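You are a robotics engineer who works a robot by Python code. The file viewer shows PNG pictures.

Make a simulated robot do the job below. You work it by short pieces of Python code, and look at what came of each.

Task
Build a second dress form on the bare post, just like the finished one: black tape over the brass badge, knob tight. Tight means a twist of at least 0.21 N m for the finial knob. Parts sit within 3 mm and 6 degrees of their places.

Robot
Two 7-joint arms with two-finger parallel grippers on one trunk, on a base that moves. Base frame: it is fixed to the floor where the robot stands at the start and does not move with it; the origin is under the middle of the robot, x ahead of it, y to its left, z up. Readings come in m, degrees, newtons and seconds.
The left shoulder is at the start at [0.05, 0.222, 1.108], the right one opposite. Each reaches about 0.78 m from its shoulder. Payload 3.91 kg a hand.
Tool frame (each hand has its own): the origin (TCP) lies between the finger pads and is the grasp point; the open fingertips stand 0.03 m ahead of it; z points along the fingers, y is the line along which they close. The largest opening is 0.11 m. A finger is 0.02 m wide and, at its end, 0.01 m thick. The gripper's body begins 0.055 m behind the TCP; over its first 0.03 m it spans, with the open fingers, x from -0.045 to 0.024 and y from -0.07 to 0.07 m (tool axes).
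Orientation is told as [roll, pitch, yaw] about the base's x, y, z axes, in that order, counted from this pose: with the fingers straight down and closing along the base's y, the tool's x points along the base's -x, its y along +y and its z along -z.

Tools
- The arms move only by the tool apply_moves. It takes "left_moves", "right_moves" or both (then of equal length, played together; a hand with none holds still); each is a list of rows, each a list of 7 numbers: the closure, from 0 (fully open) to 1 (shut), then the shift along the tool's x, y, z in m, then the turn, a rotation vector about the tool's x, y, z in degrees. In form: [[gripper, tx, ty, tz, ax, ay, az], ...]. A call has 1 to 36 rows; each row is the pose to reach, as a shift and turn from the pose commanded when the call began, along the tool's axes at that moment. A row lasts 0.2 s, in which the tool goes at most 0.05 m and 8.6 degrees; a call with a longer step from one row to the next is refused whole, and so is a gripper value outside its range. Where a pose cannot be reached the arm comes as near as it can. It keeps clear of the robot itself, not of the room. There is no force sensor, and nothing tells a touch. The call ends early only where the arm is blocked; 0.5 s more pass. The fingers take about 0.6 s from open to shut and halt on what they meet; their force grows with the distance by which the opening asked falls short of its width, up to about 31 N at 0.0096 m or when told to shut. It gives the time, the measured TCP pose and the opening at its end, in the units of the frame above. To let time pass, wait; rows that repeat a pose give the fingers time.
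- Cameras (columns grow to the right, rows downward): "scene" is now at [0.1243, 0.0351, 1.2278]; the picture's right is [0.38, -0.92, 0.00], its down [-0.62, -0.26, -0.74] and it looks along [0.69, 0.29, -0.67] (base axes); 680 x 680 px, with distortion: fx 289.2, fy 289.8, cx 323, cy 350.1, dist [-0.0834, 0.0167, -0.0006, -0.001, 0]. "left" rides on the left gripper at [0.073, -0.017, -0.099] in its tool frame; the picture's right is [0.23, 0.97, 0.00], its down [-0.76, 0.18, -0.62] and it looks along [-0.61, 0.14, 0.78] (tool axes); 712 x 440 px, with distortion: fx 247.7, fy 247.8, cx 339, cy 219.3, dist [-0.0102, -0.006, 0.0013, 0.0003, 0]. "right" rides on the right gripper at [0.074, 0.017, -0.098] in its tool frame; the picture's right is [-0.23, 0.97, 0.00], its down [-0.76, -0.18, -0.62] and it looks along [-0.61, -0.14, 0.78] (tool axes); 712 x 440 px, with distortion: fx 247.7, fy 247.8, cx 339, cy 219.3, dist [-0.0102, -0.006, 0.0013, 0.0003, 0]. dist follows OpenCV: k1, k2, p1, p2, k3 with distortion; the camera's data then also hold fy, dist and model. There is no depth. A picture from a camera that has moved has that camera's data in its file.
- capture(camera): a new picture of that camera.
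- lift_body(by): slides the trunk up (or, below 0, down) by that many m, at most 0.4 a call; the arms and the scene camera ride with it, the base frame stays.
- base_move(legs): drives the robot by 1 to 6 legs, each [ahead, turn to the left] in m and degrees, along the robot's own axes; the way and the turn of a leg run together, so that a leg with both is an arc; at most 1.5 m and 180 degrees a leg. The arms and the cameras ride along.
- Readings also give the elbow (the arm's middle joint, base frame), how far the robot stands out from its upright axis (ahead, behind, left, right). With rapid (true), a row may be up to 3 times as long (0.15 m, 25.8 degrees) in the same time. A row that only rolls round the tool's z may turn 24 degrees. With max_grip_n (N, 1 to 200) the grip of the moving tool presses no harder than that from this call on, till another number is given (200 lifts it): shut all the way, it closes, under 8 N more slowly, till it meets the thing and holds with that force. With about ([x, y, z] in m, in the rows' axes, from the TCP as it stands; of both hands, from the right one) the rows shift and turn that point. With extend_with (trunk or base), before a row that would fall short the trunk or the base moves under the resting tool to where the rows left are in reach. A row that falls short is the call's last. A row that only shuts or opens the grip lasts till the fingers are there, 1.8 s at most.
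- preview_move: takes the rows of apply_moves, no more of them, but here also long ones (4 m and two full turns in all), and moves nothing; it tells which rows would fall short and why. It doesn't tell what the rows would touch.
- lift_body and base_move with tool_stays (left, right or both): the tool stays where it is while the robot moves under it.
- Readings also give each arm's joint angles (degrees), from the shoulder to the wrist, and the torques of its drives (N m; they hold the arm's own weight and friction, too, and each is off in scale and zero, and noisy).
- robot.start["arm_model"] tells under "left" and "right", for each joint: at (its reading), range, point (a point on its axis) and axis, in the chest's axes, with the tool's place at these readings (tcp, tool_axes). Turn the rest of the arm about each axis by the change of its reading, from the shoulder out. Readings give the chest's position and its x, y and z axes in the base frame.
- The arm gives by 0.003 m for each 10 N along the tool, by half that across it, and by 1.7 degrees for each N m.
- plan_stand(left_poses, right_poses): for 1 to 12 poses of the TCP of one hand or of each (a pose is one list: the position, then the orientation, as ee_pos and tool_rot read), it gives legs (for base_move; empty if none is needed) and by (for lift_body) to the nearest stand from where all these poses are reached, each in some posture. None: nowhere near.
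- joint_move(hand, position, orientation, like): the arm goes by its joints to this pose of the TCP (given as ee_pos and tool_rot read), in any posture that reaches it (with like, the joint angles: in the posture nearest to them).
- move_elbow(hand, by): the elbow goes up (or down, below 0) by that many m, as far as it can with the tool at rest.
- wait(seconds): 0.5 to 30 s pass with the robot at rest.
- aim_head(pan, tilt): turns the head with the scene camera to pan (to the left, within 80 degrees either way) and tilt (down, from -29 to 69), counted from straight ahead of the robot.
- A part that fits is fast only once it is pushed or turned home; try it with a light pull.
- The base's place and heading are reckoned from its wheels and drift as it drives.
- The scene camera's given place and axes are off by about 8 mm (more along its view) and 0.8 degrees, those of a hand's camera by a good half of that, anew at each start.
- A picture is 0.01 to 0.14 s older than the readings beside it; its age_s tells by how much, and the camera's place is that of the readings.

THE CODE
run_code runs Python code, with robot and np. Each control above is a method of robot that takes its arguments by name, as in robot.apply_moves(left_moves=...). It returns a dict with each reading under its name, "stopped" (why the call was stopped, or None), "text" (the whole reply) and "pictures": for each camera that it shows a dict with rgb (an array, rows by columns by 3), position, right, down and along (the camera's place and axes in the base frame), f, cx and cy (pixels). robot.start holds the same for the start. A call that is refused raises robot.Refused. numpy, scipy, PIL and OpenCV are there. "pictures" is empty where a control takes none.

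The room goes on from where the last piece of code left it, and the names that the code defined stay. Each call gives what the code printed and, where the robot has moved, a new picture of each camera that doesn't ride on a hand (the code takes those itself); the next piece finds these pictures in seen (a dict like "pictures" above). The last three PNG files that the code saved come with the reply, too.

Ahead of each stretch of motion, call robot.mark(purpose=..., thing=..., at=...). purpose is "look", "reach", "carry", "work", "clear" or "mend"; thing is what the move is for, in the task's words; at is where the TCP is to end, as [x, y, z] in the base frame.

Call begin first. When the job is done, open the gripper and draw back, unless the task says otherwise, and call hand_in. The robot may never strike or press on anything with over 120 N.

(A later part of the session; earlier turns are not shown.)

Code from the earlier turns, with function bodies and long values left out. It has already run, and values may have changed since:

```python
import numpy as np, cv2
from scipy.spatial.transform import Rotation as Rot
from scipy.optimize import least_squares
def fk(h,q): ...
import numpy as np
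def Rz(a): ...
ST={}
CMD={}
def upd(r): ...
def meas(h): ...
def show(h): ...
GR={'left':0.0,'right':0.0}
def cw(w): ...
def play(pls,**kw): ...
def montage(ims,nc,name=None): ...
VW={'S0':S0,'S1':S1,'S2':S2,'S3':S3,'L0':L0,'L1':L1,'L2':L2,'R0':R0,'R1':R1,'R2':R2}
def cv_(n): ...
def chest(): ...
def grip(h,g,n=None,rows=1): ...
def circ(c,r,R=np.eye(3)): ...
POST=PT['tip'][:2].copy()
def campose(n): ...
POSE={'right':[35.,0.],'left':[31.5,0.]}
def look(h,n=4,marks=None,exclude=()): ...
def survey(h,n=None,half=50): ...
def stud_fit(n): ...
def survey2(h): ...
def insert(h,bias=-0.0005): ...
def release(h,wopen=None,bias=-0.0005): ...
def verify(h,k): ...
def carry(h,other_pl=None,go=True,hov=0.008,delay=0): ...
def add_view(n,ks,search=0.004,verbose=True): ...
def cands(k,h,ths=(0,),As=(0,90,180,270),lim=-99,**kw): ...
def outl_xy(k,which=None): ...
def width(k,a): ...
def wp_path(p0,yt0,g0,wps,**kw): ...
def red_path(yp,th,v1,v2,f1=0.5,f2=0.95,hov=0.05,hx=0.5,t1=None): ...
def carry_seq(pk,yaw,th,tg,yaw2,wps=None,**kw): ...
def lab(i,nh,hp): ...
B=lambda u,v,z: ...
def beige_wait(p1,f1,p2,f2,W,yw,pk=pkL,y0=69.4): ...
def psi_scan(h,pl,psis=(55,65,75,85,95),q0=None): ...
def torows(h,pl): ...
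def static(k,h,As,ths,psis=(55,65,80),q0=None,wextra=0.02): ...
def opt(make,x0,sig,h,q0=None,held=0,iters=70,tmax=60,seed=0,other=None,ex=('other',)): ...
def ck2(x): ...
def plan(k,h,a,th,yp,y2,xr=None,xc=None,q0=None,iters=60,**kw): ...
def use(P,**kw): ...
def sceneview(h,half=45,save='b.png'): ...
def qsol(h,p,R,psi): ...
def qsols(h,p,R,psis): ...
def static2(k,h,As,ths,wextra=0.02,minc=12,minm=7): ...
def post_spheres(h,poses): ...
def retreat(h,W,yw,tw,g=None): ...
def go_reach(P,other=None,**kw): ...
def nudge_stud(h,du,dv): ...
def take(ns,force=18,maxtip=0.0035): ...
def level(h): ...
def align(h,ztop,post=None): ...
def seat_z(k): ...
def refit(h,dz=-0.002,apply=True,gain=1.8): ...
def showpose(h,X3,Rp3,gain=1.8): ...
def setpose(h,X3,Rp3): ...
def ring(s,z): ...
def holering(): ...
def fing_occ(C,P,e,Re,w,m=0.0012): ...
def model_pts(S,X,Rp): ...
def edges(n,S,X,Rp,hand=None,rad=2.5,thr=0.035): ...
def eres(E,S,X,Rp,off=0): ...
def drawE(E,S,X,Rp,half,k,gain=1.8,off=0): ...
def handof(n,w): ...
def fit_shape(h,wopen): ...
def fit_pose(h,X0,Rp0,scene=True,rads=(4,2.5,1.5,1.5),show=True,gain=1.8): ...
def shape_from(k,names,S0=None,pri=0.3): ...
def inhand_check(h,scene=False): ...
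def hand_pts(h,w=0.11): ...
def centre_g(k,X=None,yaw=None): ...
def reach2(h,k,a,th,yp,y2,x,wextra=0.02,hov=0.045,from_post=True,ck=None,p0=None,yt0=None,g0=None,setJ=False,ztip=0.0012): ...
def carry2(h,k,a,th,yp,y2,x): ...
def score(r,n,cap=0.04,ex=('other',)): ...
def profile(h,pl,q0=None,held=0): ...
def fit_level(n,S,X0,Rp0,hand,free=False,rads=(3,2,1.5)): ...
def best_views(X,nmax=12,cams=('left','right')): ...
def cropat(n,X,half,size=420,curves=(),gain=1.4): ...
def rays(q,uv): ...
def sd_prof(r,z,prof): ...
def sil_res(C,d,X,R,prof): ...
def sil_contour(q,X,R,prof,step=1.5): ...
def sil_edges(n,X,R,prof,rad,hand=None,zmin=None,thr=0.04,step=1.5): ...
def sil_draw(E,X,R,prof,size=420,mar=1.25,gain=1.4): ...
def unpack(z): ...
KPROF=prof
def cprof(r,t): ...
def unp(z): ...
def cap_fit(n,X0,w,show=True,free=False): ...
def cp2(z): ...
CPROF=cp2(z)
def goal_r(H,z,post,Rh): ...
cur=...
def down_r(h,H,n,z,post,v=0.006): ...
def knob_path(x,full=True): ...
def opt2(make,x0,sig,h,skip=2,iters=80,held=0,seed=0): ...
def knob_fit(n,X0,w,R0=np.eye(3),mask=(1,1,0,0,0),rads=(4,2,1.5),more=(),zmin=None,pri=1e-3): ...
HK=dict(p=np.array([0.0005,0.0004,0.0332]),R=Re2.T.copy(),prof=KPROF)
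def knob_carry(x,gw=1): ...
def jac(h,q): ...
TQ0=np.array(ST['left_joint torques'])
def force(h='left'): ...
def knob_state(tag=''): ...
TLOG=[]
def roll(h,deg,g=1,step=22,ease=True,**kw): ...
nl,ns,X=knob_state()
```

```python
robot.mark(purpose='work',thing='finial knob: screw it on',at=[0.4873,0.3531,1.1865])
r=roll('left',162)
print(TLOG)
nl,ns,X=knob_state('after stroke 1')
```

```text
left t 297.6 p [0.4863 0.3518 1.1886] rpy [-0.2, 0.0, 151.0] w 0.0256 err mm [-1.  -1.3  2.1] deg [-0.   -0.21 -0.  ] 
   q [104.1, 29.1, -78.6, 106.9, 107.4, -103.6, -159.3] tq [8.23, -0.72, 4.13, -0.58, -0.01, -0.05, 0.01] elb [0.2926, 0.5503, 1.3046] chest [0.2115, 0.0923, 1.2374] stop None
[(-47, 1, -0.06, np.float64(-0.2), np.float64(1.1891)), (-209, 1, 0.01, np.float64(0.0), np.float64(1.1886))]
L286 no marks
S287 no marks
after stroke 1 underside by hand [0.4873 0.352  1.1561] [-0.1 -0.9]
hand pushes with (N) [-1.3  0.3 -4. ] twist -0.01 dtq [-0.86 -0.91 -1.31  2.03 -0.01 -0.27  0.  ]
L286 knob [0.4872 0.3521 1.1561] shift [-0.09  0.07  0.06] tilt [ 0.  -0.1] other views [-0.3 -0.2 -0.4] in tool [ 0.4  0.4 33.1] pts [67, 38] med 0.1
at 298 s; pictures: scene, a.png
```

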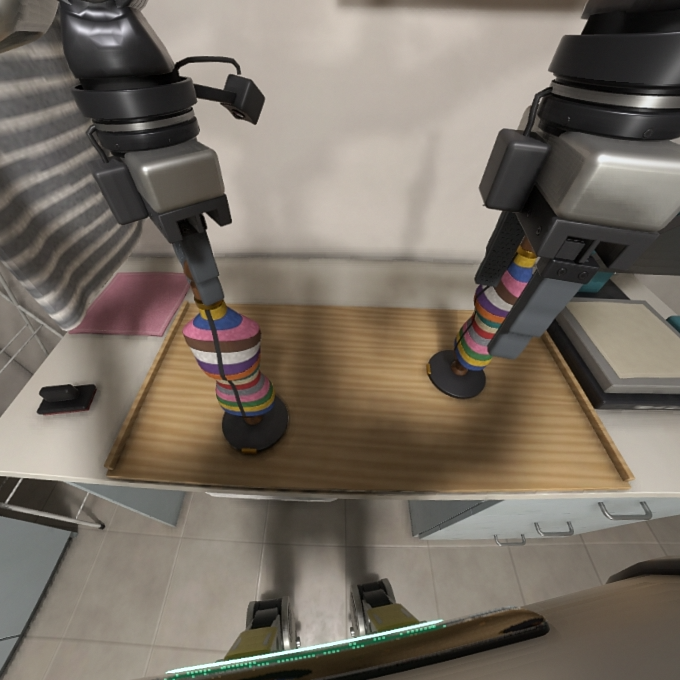

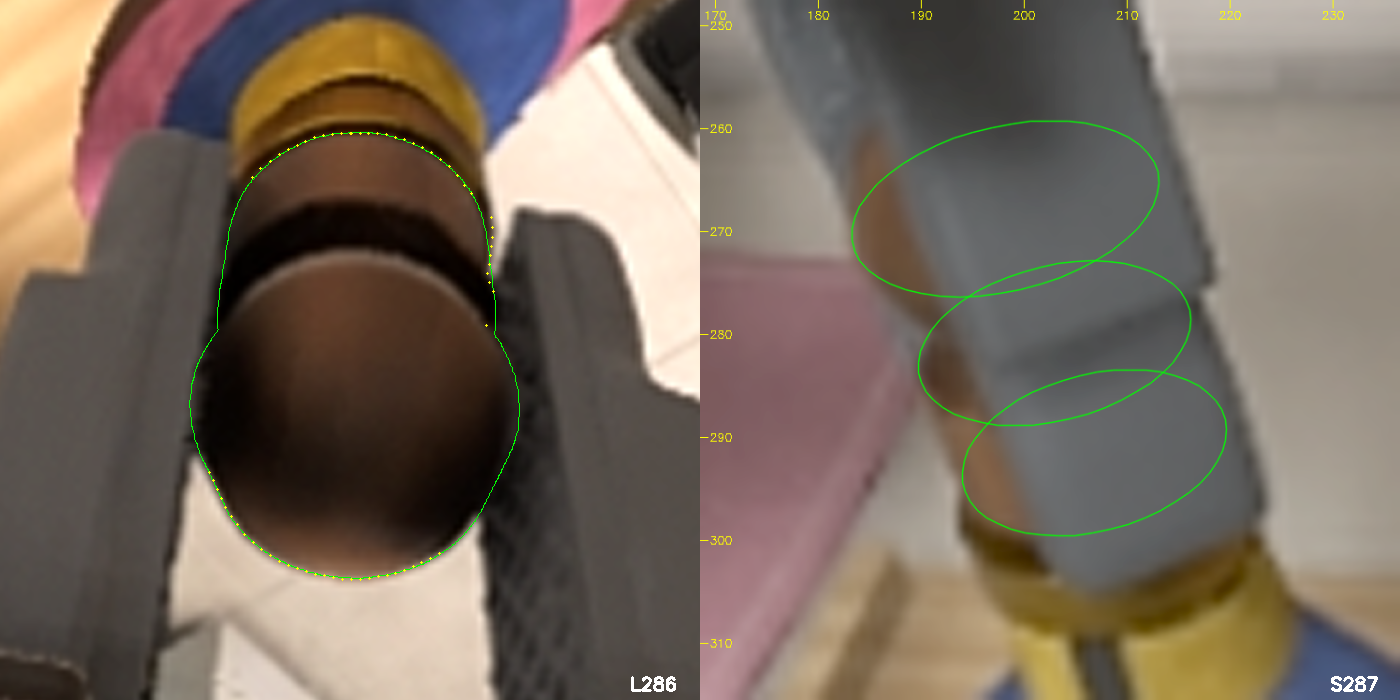

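```python
ns_=[n for n in VW if n.startswith('L') and n[1:].isdigit() and int(n[1:])>=278];print(ns_)
ims=[]
for n in ns_[-4:]:
    e,Re=campose(n);X=e+Re@HK['p'];print(n,e.round(4),X.round(4))
    q=cv_(n)
    cs=[circ(np.r_[X[:2],1.1523-0.0085+z],r) for r,z in CPROF[1:4]]+[circ(X+np.array([0,0,0.0009]),0.0128)]
    ims.append(cropat(n,np.r_[X[:2],1.152],36,600,[],gain=1.8))
montage(ims,2,'a.png')
```

```text
['L278', 'L280', 'L282', 'L284', 'L286']
L280 [0.4872 0.3536 1.1956] [0.4871 0.353  1.1624]
L282 [0.4871 0.3531 1.19  ] [0.4872 0.3525 1.1568]
L284 [0.4879 0.352  1.19  ] [0.4879 0.3526 1.1568]
L286 [0.487  0.3525 1.1893] [0.4873 0.352  1.1561]
at 298 s; pictures: a.png
```

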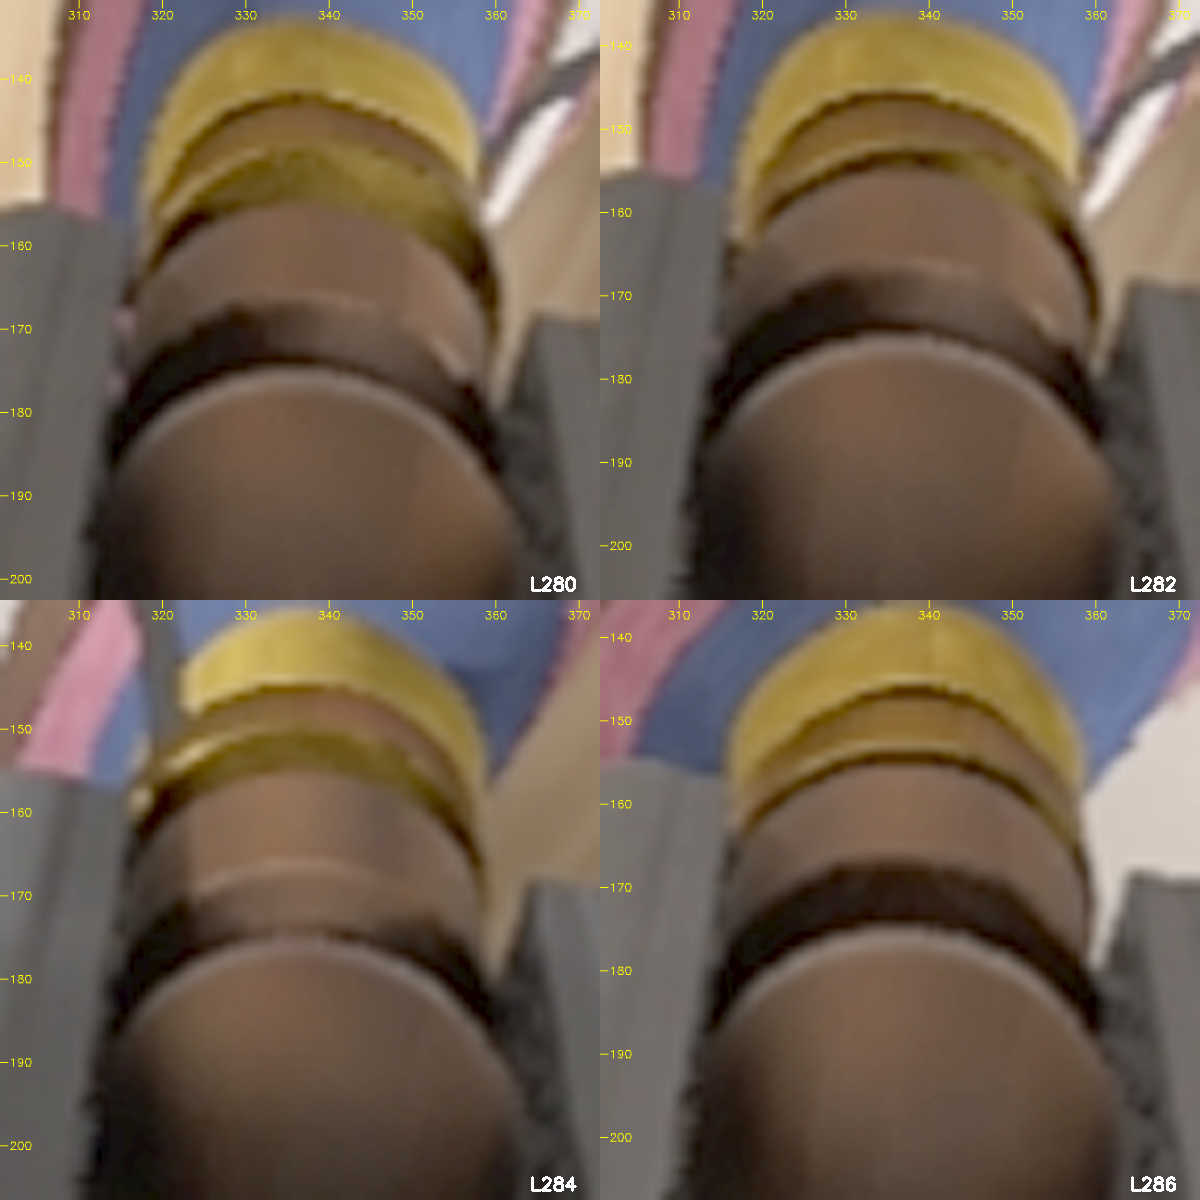

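```python
robot.mark(purpose='work',thing='finial knob: regrip for the next turn',at=[0.4873,0.3531,1.1870])
def rollrows(h,rows,**kw):
    """rows: (g, dz along tool, clockwise angle)"""
    c0,R0_=CMD[h];r=upd(robot.apply_moves(**{h+'_moves':[[float(g),0,0,float(dz),0,0,float(a)] for g,dz,a in rows]},**kw))
    g,dz,a=rows[-1];CMD[h]=(c0+R0_[:,2]*dz,R0_@Rz(a));GR[h]=g;POSE[h][0]-=a
    if r['stopped']: print('STOPPED',r['text'])
    show(h);p,R=meas(h);lag=Rot.from_matrix(CMD[h][1]@R.T).as_rotvec(degrees=True)[2];TLOG.append((round(POSE[h][0]),round(g,2),ST[h+'_joint torques'][6],round(float(lag),2),float(p[2])));return r
def ramp(deg,step=22):
    n=max(1,int(np.ceil(abs(deg)/step)));w=np.ones(n+(1 if n>2 else 0))
    if len(w)>n: w[0]=w[-1]=0.5
    return np.cumsum(w)/w.sum()
go=cw(0.042)
rows=[(go,0,0)]+[(go,0,-327*s) for s in ramp(327)]
try:
    pv=robot.preview_move(left_moves=[[float(g),0,0,float(dz),0,0,float(a)] for g,dz,a in rows]);print(pv['text'][:400])
except Exception as e: print('pv',e)
```

```text
every row is in reach
at 298 s; pictures: scene
```

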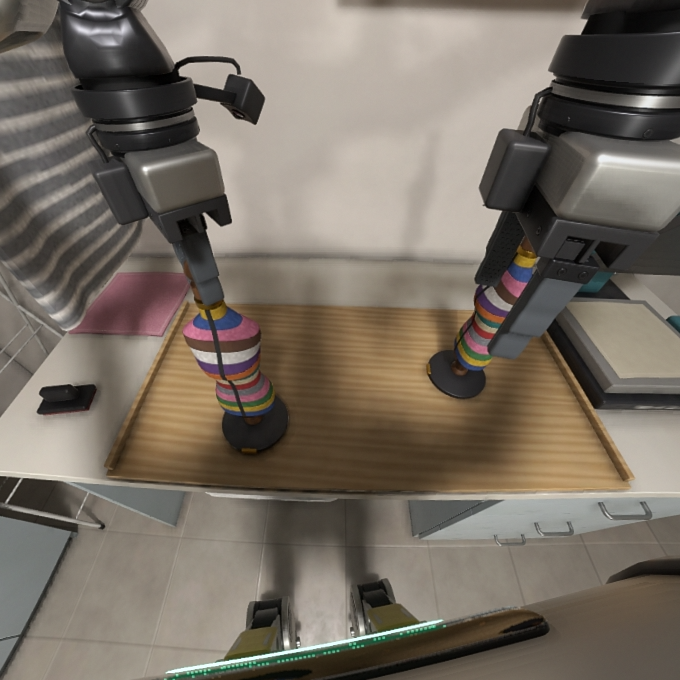

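```python
r=rollrows('left',rows)
nl=look('left',4);ns=look('scene',6);e,Re=campose(nl);print(e.round(4))
X0=np.r_[POST,1.1555]
Xb,Rb,ims=knob_fit(nl,X0,ST['left_gripper_width'],np.eye(3),mask=(1,1,1,0,0),pri=0.05,more=[ns],rads=(3,2,1.5),zmin=0.001)
montage([ims[0],ims[1],cropat(nl,np.r_[POST,1.152],36,700,[],gain=1.8),cropat(ns,np.r_[POST,1.165],30,700,[],gain=1.8)],2,'a.png')
```

```text
left t 301.7 p [0.4872 0.3539 1.1856] rpy [0.2, -0.1, 118.2] w 0.042 err mm [-0.1  0.8 -0.9] deg [-0.18  0.11  0.2 ] 
   q [141.4, 22.3, -123.6, 107.1, 134.1, -72.4, 149.7] tq [8.98, 0.88, 4.75, -3.09, -0.04, 0.17, -0.03] elb [0.2442, 0.4858, 1.4533] chest [0.2098, 0.0917, 1.2371] stop None
L288 no marks
S289 no marks
[0.4868 0.3538 1.1862]
L288 knob [0.4865 0.3526 1.1549] shift [-0.84 -0.25 -0.56] tilt [0. 0.] other views [-0.1 -2.   1.6] in tool [ 1.   0.7 31.3] pts [131, 57] med 0.14
at 302 s; pictures: scene, a.png
```

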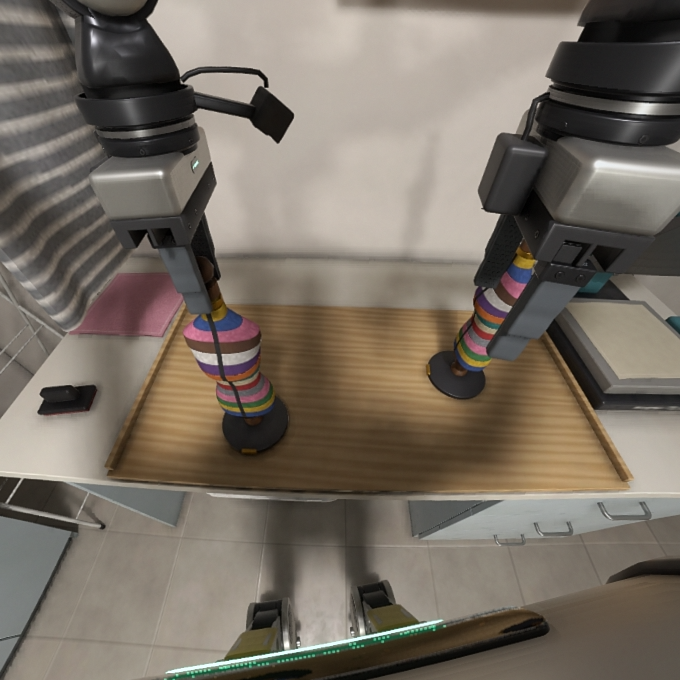

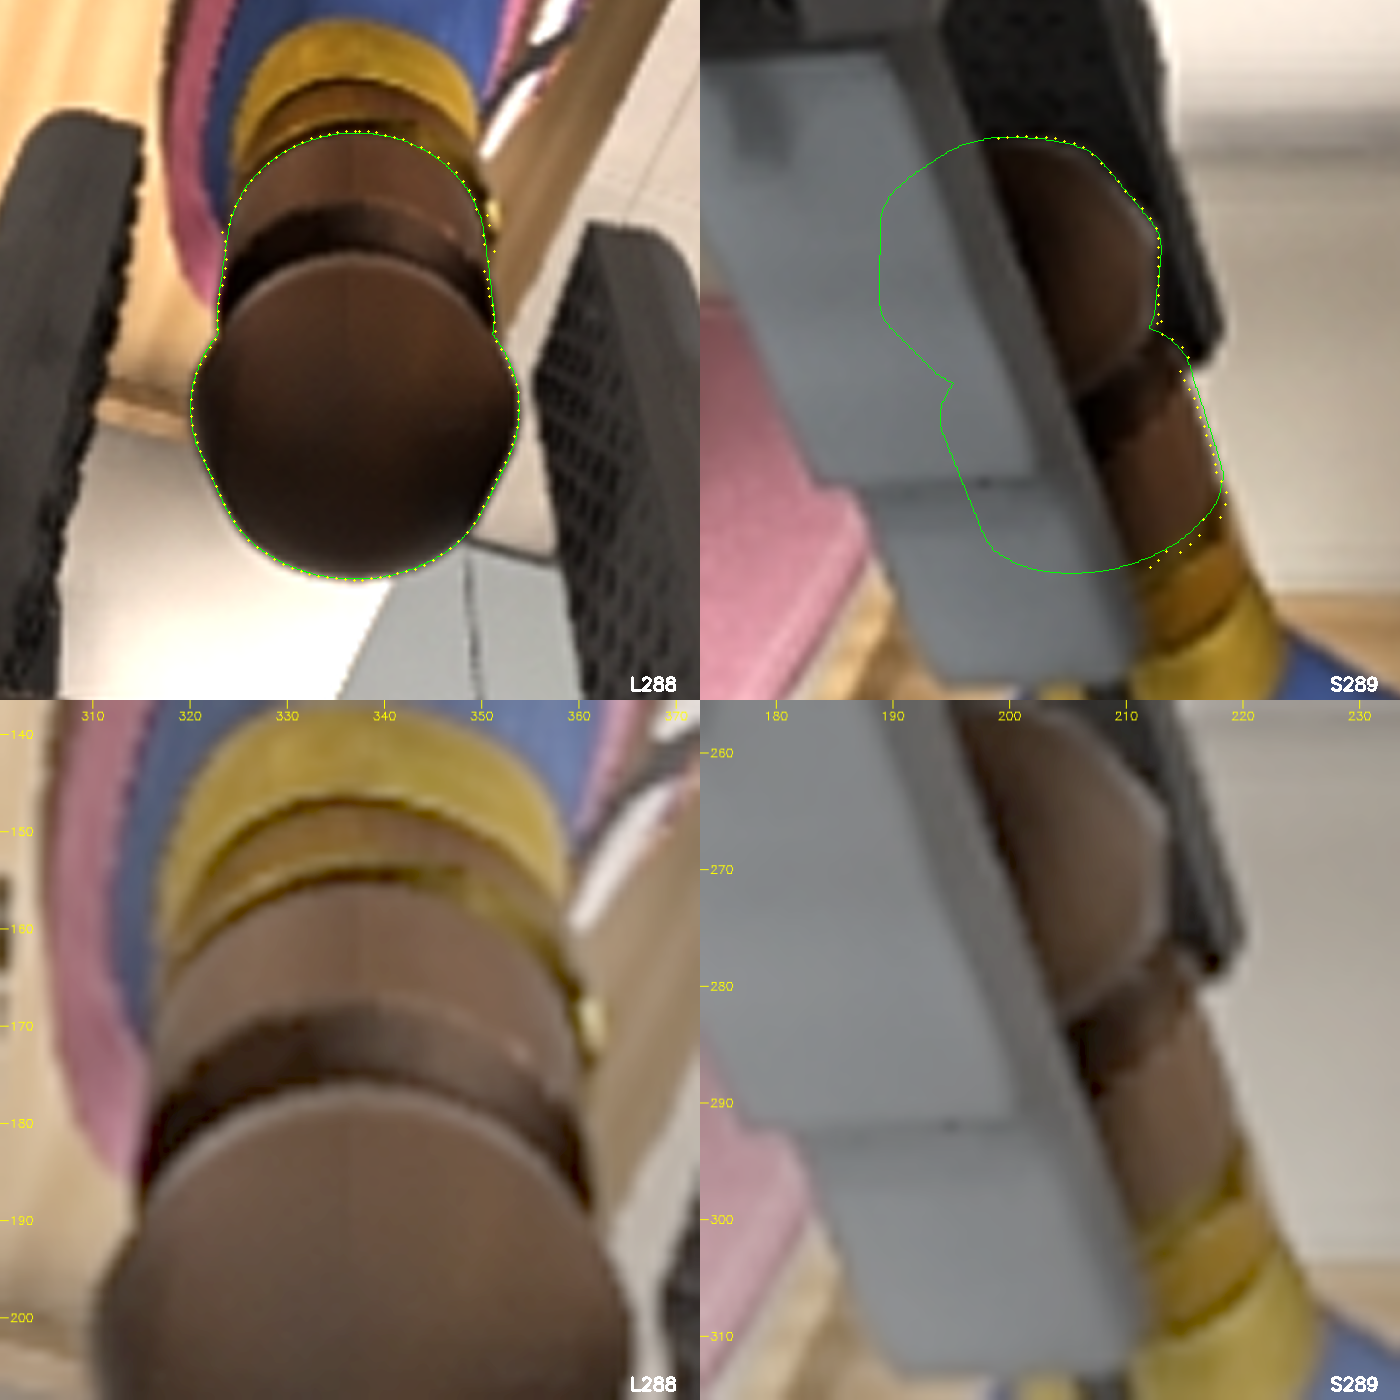

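```python
print([n for n in VW if n.startswith('S') and n[1:].isdigit() and int(n[1:])>=276])
ims=[cropat(n,np.r_[POST,1.165],26,700,[],gain=2.0) for n in ['S281','S283','S285','S289']]
montage(ims,2,'a.png')
for n in ['S281','S283','S285','S287','S289']: print(n,cv_(n)['position'].round(4),cv_(n)['along'].round(4))
```

```text
['S279', 'S281', 'S283', 'S285', 'S287', 'S289']
S281 [0.3226 0.1544 1.3409] [ 0.5902  0.2488 -0.768 ]
S283 [0.3221 0.154  1.3412] [ 0.5905  0.249  -0.7676]
S285 [0.3224 0.1538 1.3409] [ 0.5903  0.2492 -0.7677]
S287 [0.3223 0.1544 1.3407] [ 0.5904  0.2489 -0.7678]
S289 [0.3226 0.1542 1.3425] [ 0.5902  0.2488 -0.768 ]
at 302 s; pictures: a.png
```

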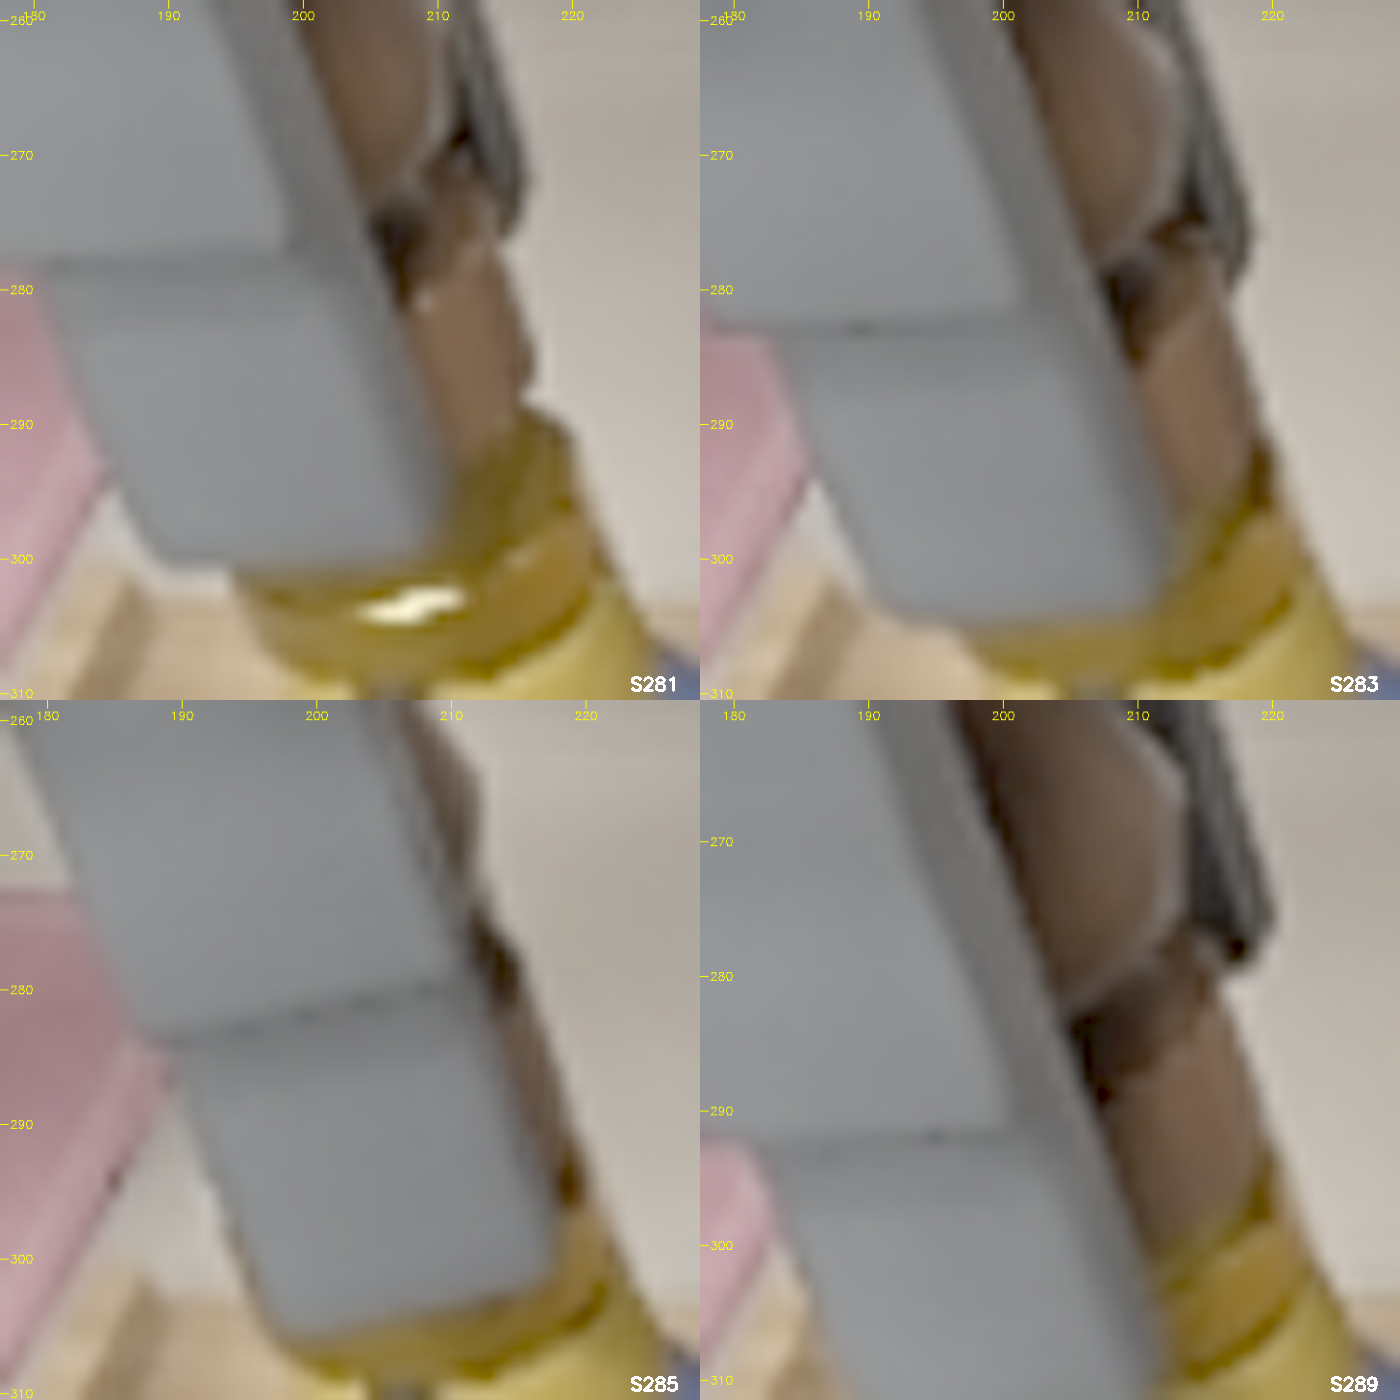

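```python
robot.mark(purpose='work',thing='finial knob: screw it down',at=[0.4873,0.3531,1.1855])
TQ0=np.array(ST['left_joint torques']);print('baseline',TQ0)
r=grip('left',1,10)
r=rollrows('left',[(1,0.0008*s,198*s) for s in ramp(198)])
print(TLOG)
nl=look('left',4);ns=look('scene',6);e,Re=campose(nl);print(e.round(4))
Xb,Rb,ims=knob_fit(nl,np.r_[POST,1.154],ST['left_gripper_width'],np.eye(3),mask=(1,1,1,0,0),pri=0.05,rads=(3,2,1.5),zmin=0.001)
montage([ims[0],cropat(ns,np.r_[POST,1.05],110,700,[],gain=1.4),cropat(nl,np.r_[POST,1.152],36,700,[],gain=1.8),cropat(ns,np.r_[POST,1.165],26,700,[],gain=2)],2,'a.png')
```

```text
baseline [ 8.98  0.88  4.75 -3.09 -0.04  0.17 -0.03]
left t 303.3 p [0.4869 0.354  1.1857] rpy [0.2, -0.2, 118.1] w 0.0271 err mm [-0.4  0.9 -0.8] deg [-0.09  0.16  0.1 ] 
   q [141.4, 22.3, -123.5, 107.1, 134.1, -72.5, 149.7] tq [8.57, 0.13, 4.63, -4.33, -0.27, 0.33, -0.04] elb [0.2421, 0.489, 1.4499] chest [0.2094, 0.0916, 1.2371] stop None
left t 305.8 p [0.4871 0.3521 1.1865] rpy [0.0, 0.2, -80.3] w 0.0271 err mm [-0.2 -1.   0.8] deg [ 0.02 -0.08 -0.3 ] 
   q [115.2, 29.9, -92.3, 107.0, 114.0, -93.7, -34.4] tq [9.16, 0.6, 5.08, -1.95, -0.26, -0.39, -0.06] elb [0.2743, 0.5453, 1.3517] chest [0.2092, 0.0911, 1.2373] stop None
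[(-47, 1, -0.06, np.float64(-0.2), np.float64(1.1891)), (-209, 1, 0.01, np.float64(0.0), np.float64(1.1886)), (118, 0.62, -0.03, -0.2, 1.1856), (-80, 1, -0.06, 0.3, 1.1865)]
L290 no marks
S291 no marks
[0.487  0.3523 1.1863]
L290 knob [0.487  0.3534 1.155 ] shift [-0.38  0.57  1.02] tilt [0. 0.] other views [] in tool [ 1.1  0.3 31.3] pts [78] med 0.1
at 306 s; pictures: scene, a.png
```

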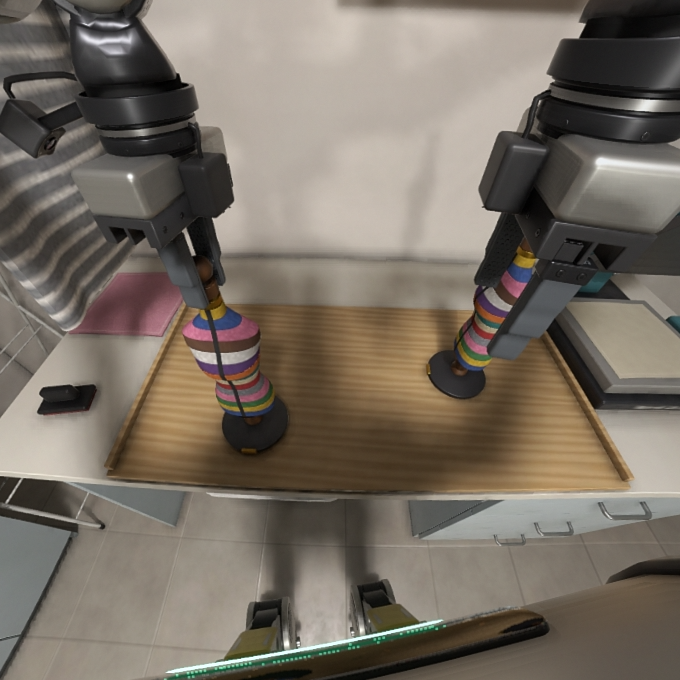

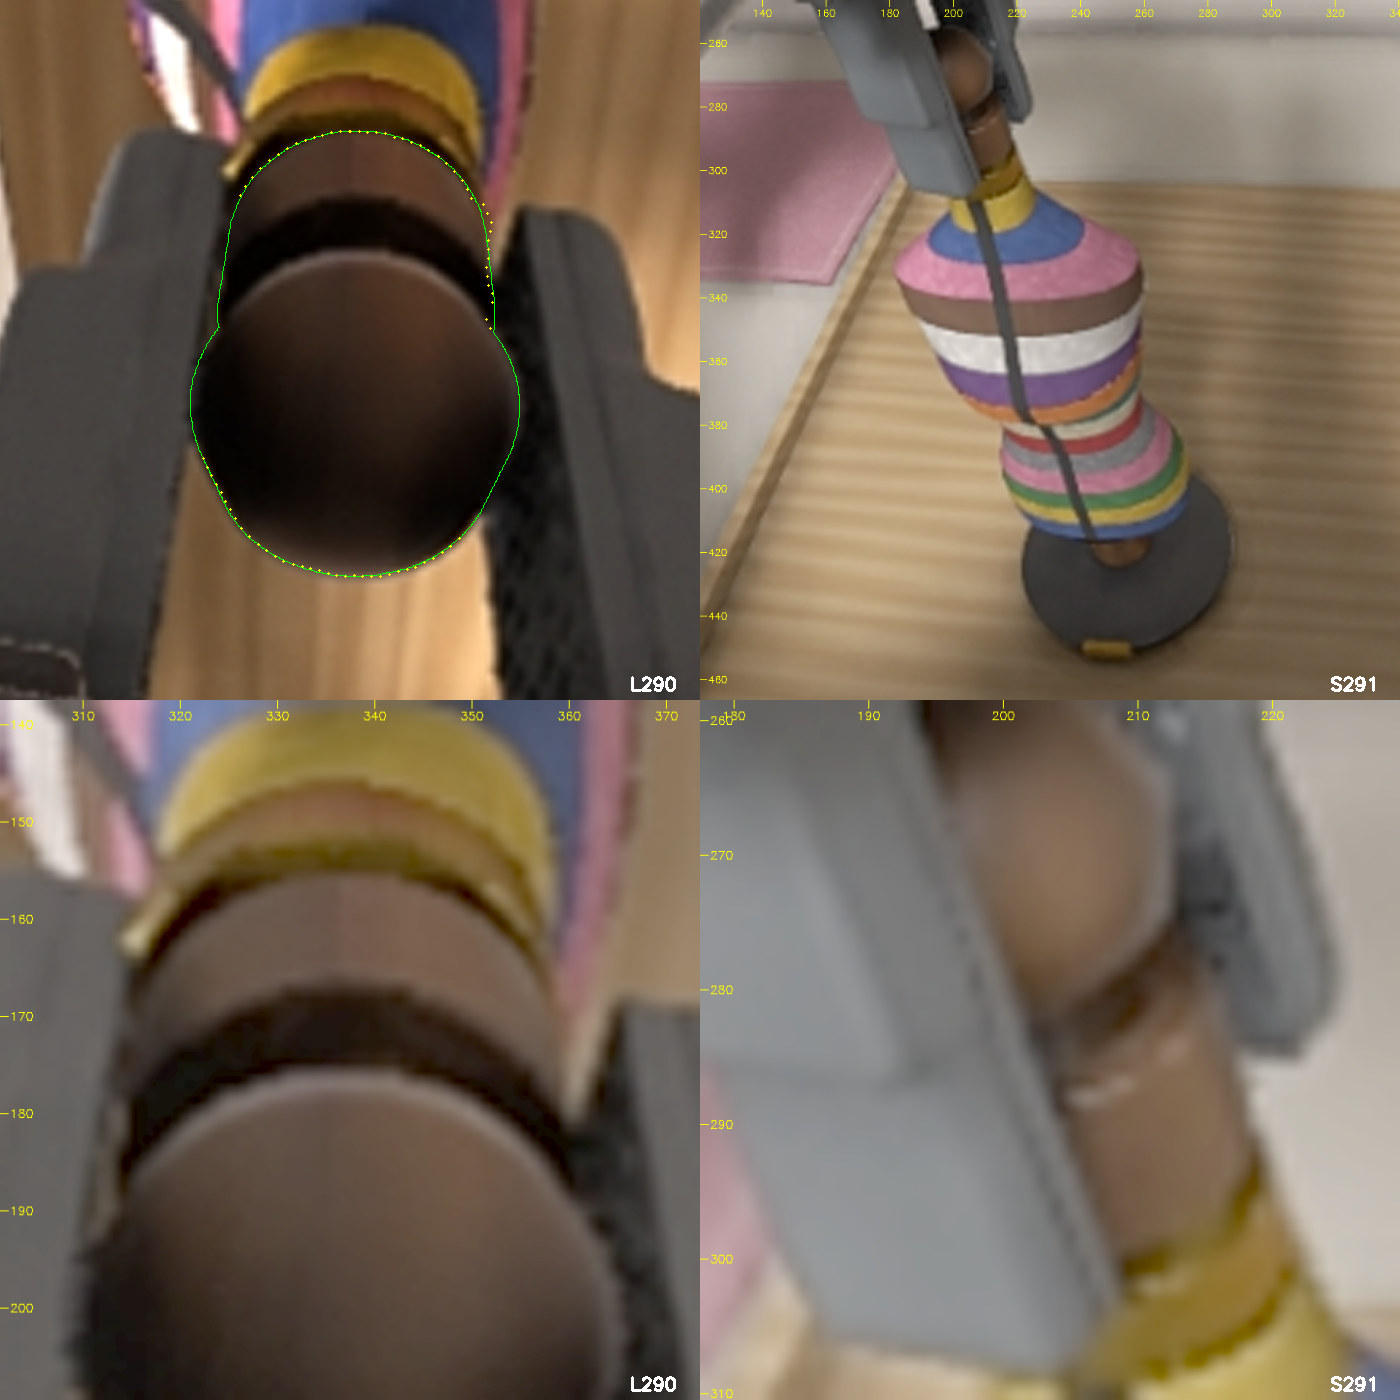

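```python
def gray(n): return VW[n]['rgb'].astype(np.float32)
print(VW['S291'].keys())
def reg(a,b,box,sig=0.8):
    x0,y0,x1,y1=box;A=cv2.GaussianBlur(gray(a),(0,0),sig);Bm=cv2.GaussianBlur(gray(b),(0,0),sig)
    yy,xx=np.mgrid[y0:y1,x0:x1].astype(np.float32)
    def f(z):
        P=cv2.remap(Bm,xx+np.float32(z[0]),yy+np.float32(z[1]),cv2.INTER_CUBIC);return (P*z[2]-A[y0:y1,x0:x1]).ravel()
    from scipy.ndimage import map_coordinates
    def f(z):
        P=np.stack([map_coordinates(Bm[y0-6:y1+6,x0-6:x1+6,c],[yy-y0+6+z[1],xx-x0+6+z[0]],order=3) for c in range(3)],-1);return (P*z[2]-A[y0:y1,x0:x1]).ravel()
    s=least_squares(f,[0.01,0.01,1],loss='cauchy',f_scale=5,diff_step=None,x_scale=[1,1,.1],jac='3-point',method='trf');return s.x
def aligned(n,ref='S283',box=(196,252,230,316),k=14,gain=2.0):
    d=reg(ref,n,(190,312,255,365)) if n!=ref else [0,0,1]
    x0,y0,x1,y1=box;yy,xx=np.mgrid[0:(y1-y0)*k,0:(x1-x0)*k].astype(np.float32)
    im=cv2.remap(gray(n),xx/k+x0+np.float32(d[0]),yy/k+y0+np.float32(d[1]),cv2.INTER_CUBIC);im=(np.clip(im/255,0,1)**(1/gain)*255).astype(np.uint8)
    for y in range(y0+3,y1,5): cv2.line(im,(0,(y-y0)*k),(im.shape[1],(y-y0)*k),(0,255,255),1);cv2.putText(im,str(y),(2,(y-y0)*k-2),0,0.4,(0,255,255),1)
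    cv2.putText(im,n,(im.shape[1]-60,20),0,0.6,(255,0,0),2);print(n,np.round(d,2));return im
montage([aligned(n) for n in ['S283','S289','S291']],3,'a.png')
```

```text
dict_keys(['position', 'right', 'down', 'along', 'f', 'cx', 'cy', 'fy', 'dist', 'model', 'age_s', 'rgb', 'cam', 'tag', 'st'])
S283 [0 0 1]
S289 [0.23 0.91 1.  ]
S291 [-0.59 -0.06  1.  ]
at 306 s; pictures: a.png
```

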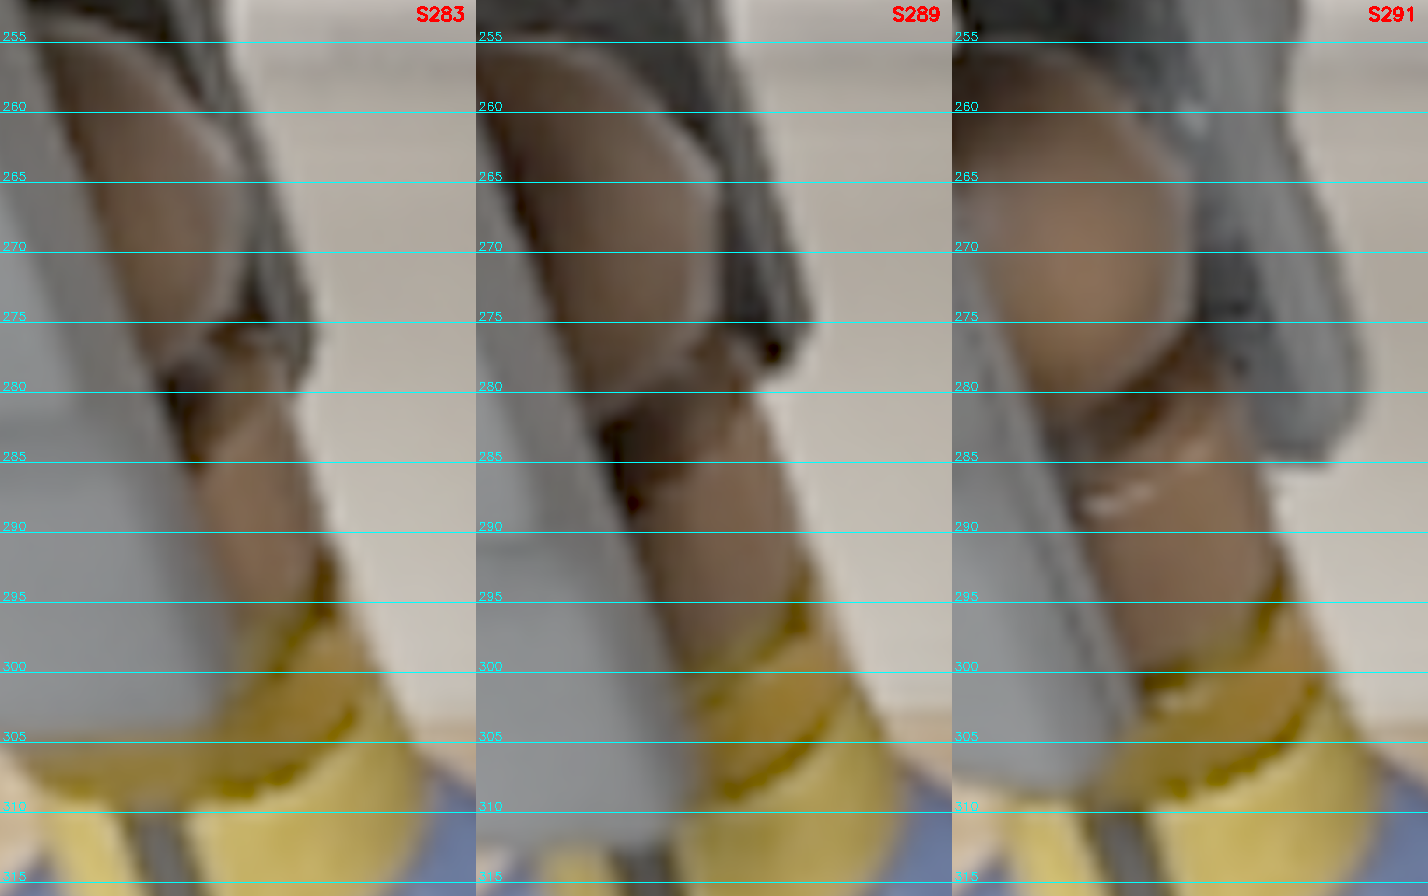

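```python
r=rollrows('left',[(1,0.0004*s,129*s) for s in ramp(129)])
print(TLOG[-3:])
nl=look('left',4);ns=look('scene',6);e,Re=campose(nl);print(e.round(4))
Xb,Rb,ims=knob_fit(nl,np.r_[POST,1.154],ST['left_gripper_width'],np.eye(3),mask=(1,1,1,0,0),pri=0.05,rads=(3,2,1.5),zmin=0.001)
montage([ims[0],cropat(ns,np.r_[POST,1.05],110,700,[],gain=1.4),cropat(nl,np.r_[POST,1.152],36,700,[],gain=1.8),cropat('L286',np.r_[POST,1.152],36,700,[],gain=1.8)],2,'a.png')
```

```text
left t 307.5 p [0.4859 0.3528 1.1867] rpy [-0.1, -0.1, 150.8] w 0.0271 err mm [-1.4 -0.3  1.4] deg [-0.04 -0.07 -0.2 ] 
   q [103.6, 29.4, -78.7, 107.5, 107.0, -103.3, -159.4] tq [9.29, 0.02, 5.5, -0.95, -0.19, -0.11, -0.03] elb [0.2911, 0.553, 1.3033] chest [0.2093, 0.0914, 1.2377] stop None
[(118, 0.62, -0.03, -0.2, 1.1856), (-80, 1, -0.06, 0.3, 1.1865), (-209, 1, -0.03, 0.2, 1.1867)]
L292 no marks
S293 no marks
[0.4859 0.3525 1.1865]
L292 knob [0.4883 0.3509 1.1574] shift [ 0.9  -1.95  3.43] tilt [0. 0.] other views [] in tool [ 2.9  0.3 29. ] pts [83] med 0.13
at 307 s; pictures: scene, a.png
```

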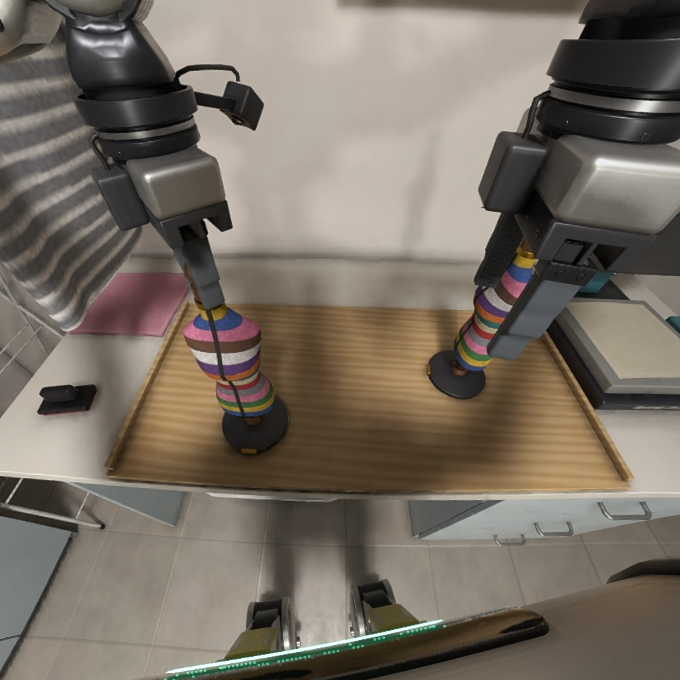

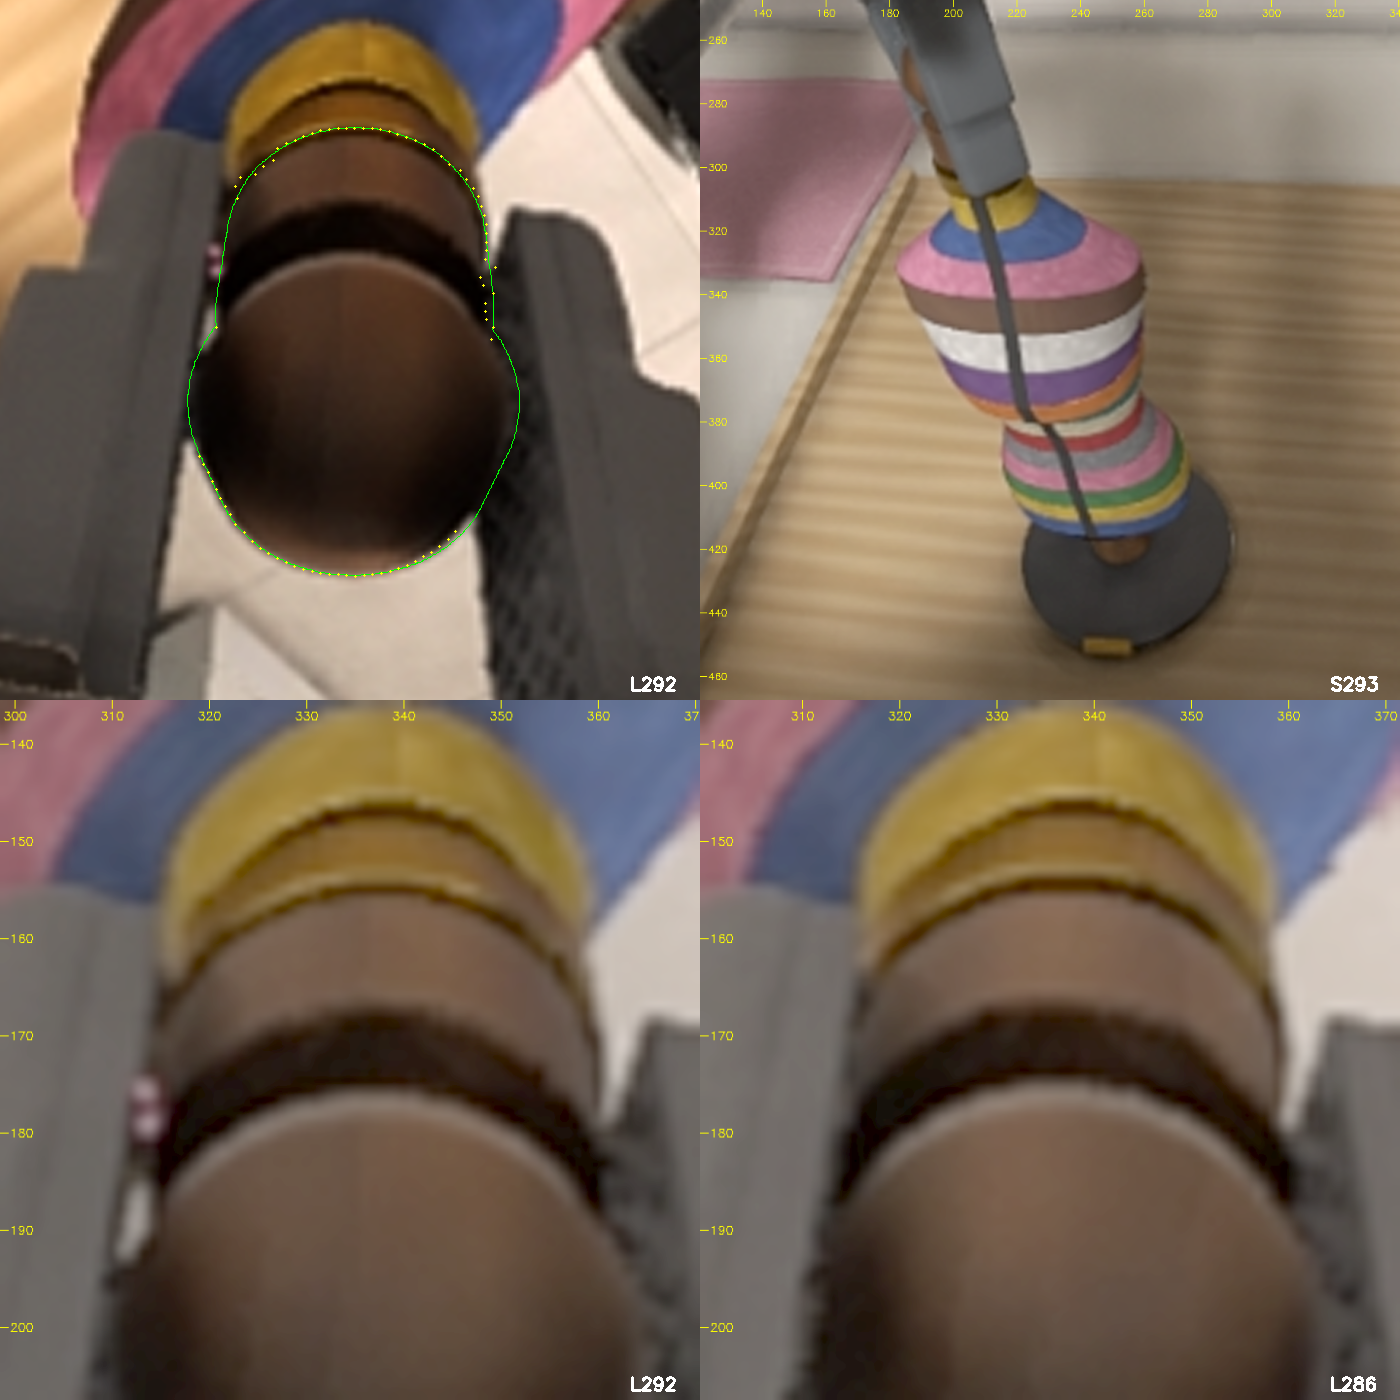

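```python
robot.mark(purpose='work',thing='finial knob: regrip for the next turn',at=[0.4873,0.3531,1.1865])
rows=[(go,0,0)]+[(go,-0.0012*s,-327*s) for s in ramp(327)]
r=rollrows('left',rows)
nl=look('left',4);ns=look('scene',8);e,Re=campose(nl);print(e.round(4))
Xb,Rb,ims=knob_fit(nl,np.r_[POST,1.154],ST['left_gripper_width'],np.eye(3),mask=(1,1,1,0,0),pri=0.05,rads=(3,2,1.5),zmin=0.001)
montage([aligned(n) for n in ['S283','S289',ns]],3,'a.png')
montage([cropat('L288',np.r_[POST,1.152],36,700,[],gain=1.8),cropat(nl,np.r_[POST,1.152],36,700,[],gain=1.8)],2,'b.png')
```

```text
left t 311.6 p [0.4863 0.3532 1.186 ] rpy [0.1, -0.5, 118.4] w 0.0418 err mm [-1.   0.1 -0.5] deg [0.22 0.21 0.4 ] 
   q [140.6, 22.6, -122.6, 107.2, 133.2, -73.1, 150.6] tq [9.32, 0.91, 4.52, -2.87, 0.06, 0.15, 0.02] elb [0.2434, 0.4887, 1.4479] chest [0.2109, 0.092, 1.2379] stop None
L294 no marks
S295 no marks
[0.4867 0.353  1.1863]
L294 knob [0.4865 0.3511 1.1565] shift [-0.84 -1.73  2.53] tilt [0. 0.] other views [] in tool [ 1.8  1.  29.7] pts [133] med 0.36
S283 [0 0 1]
S289 [0.23 0.91 1.  ]
S295 [0.02 0.91 1.  ]
at 312 s; pictures: scene, a.png, b.png
```

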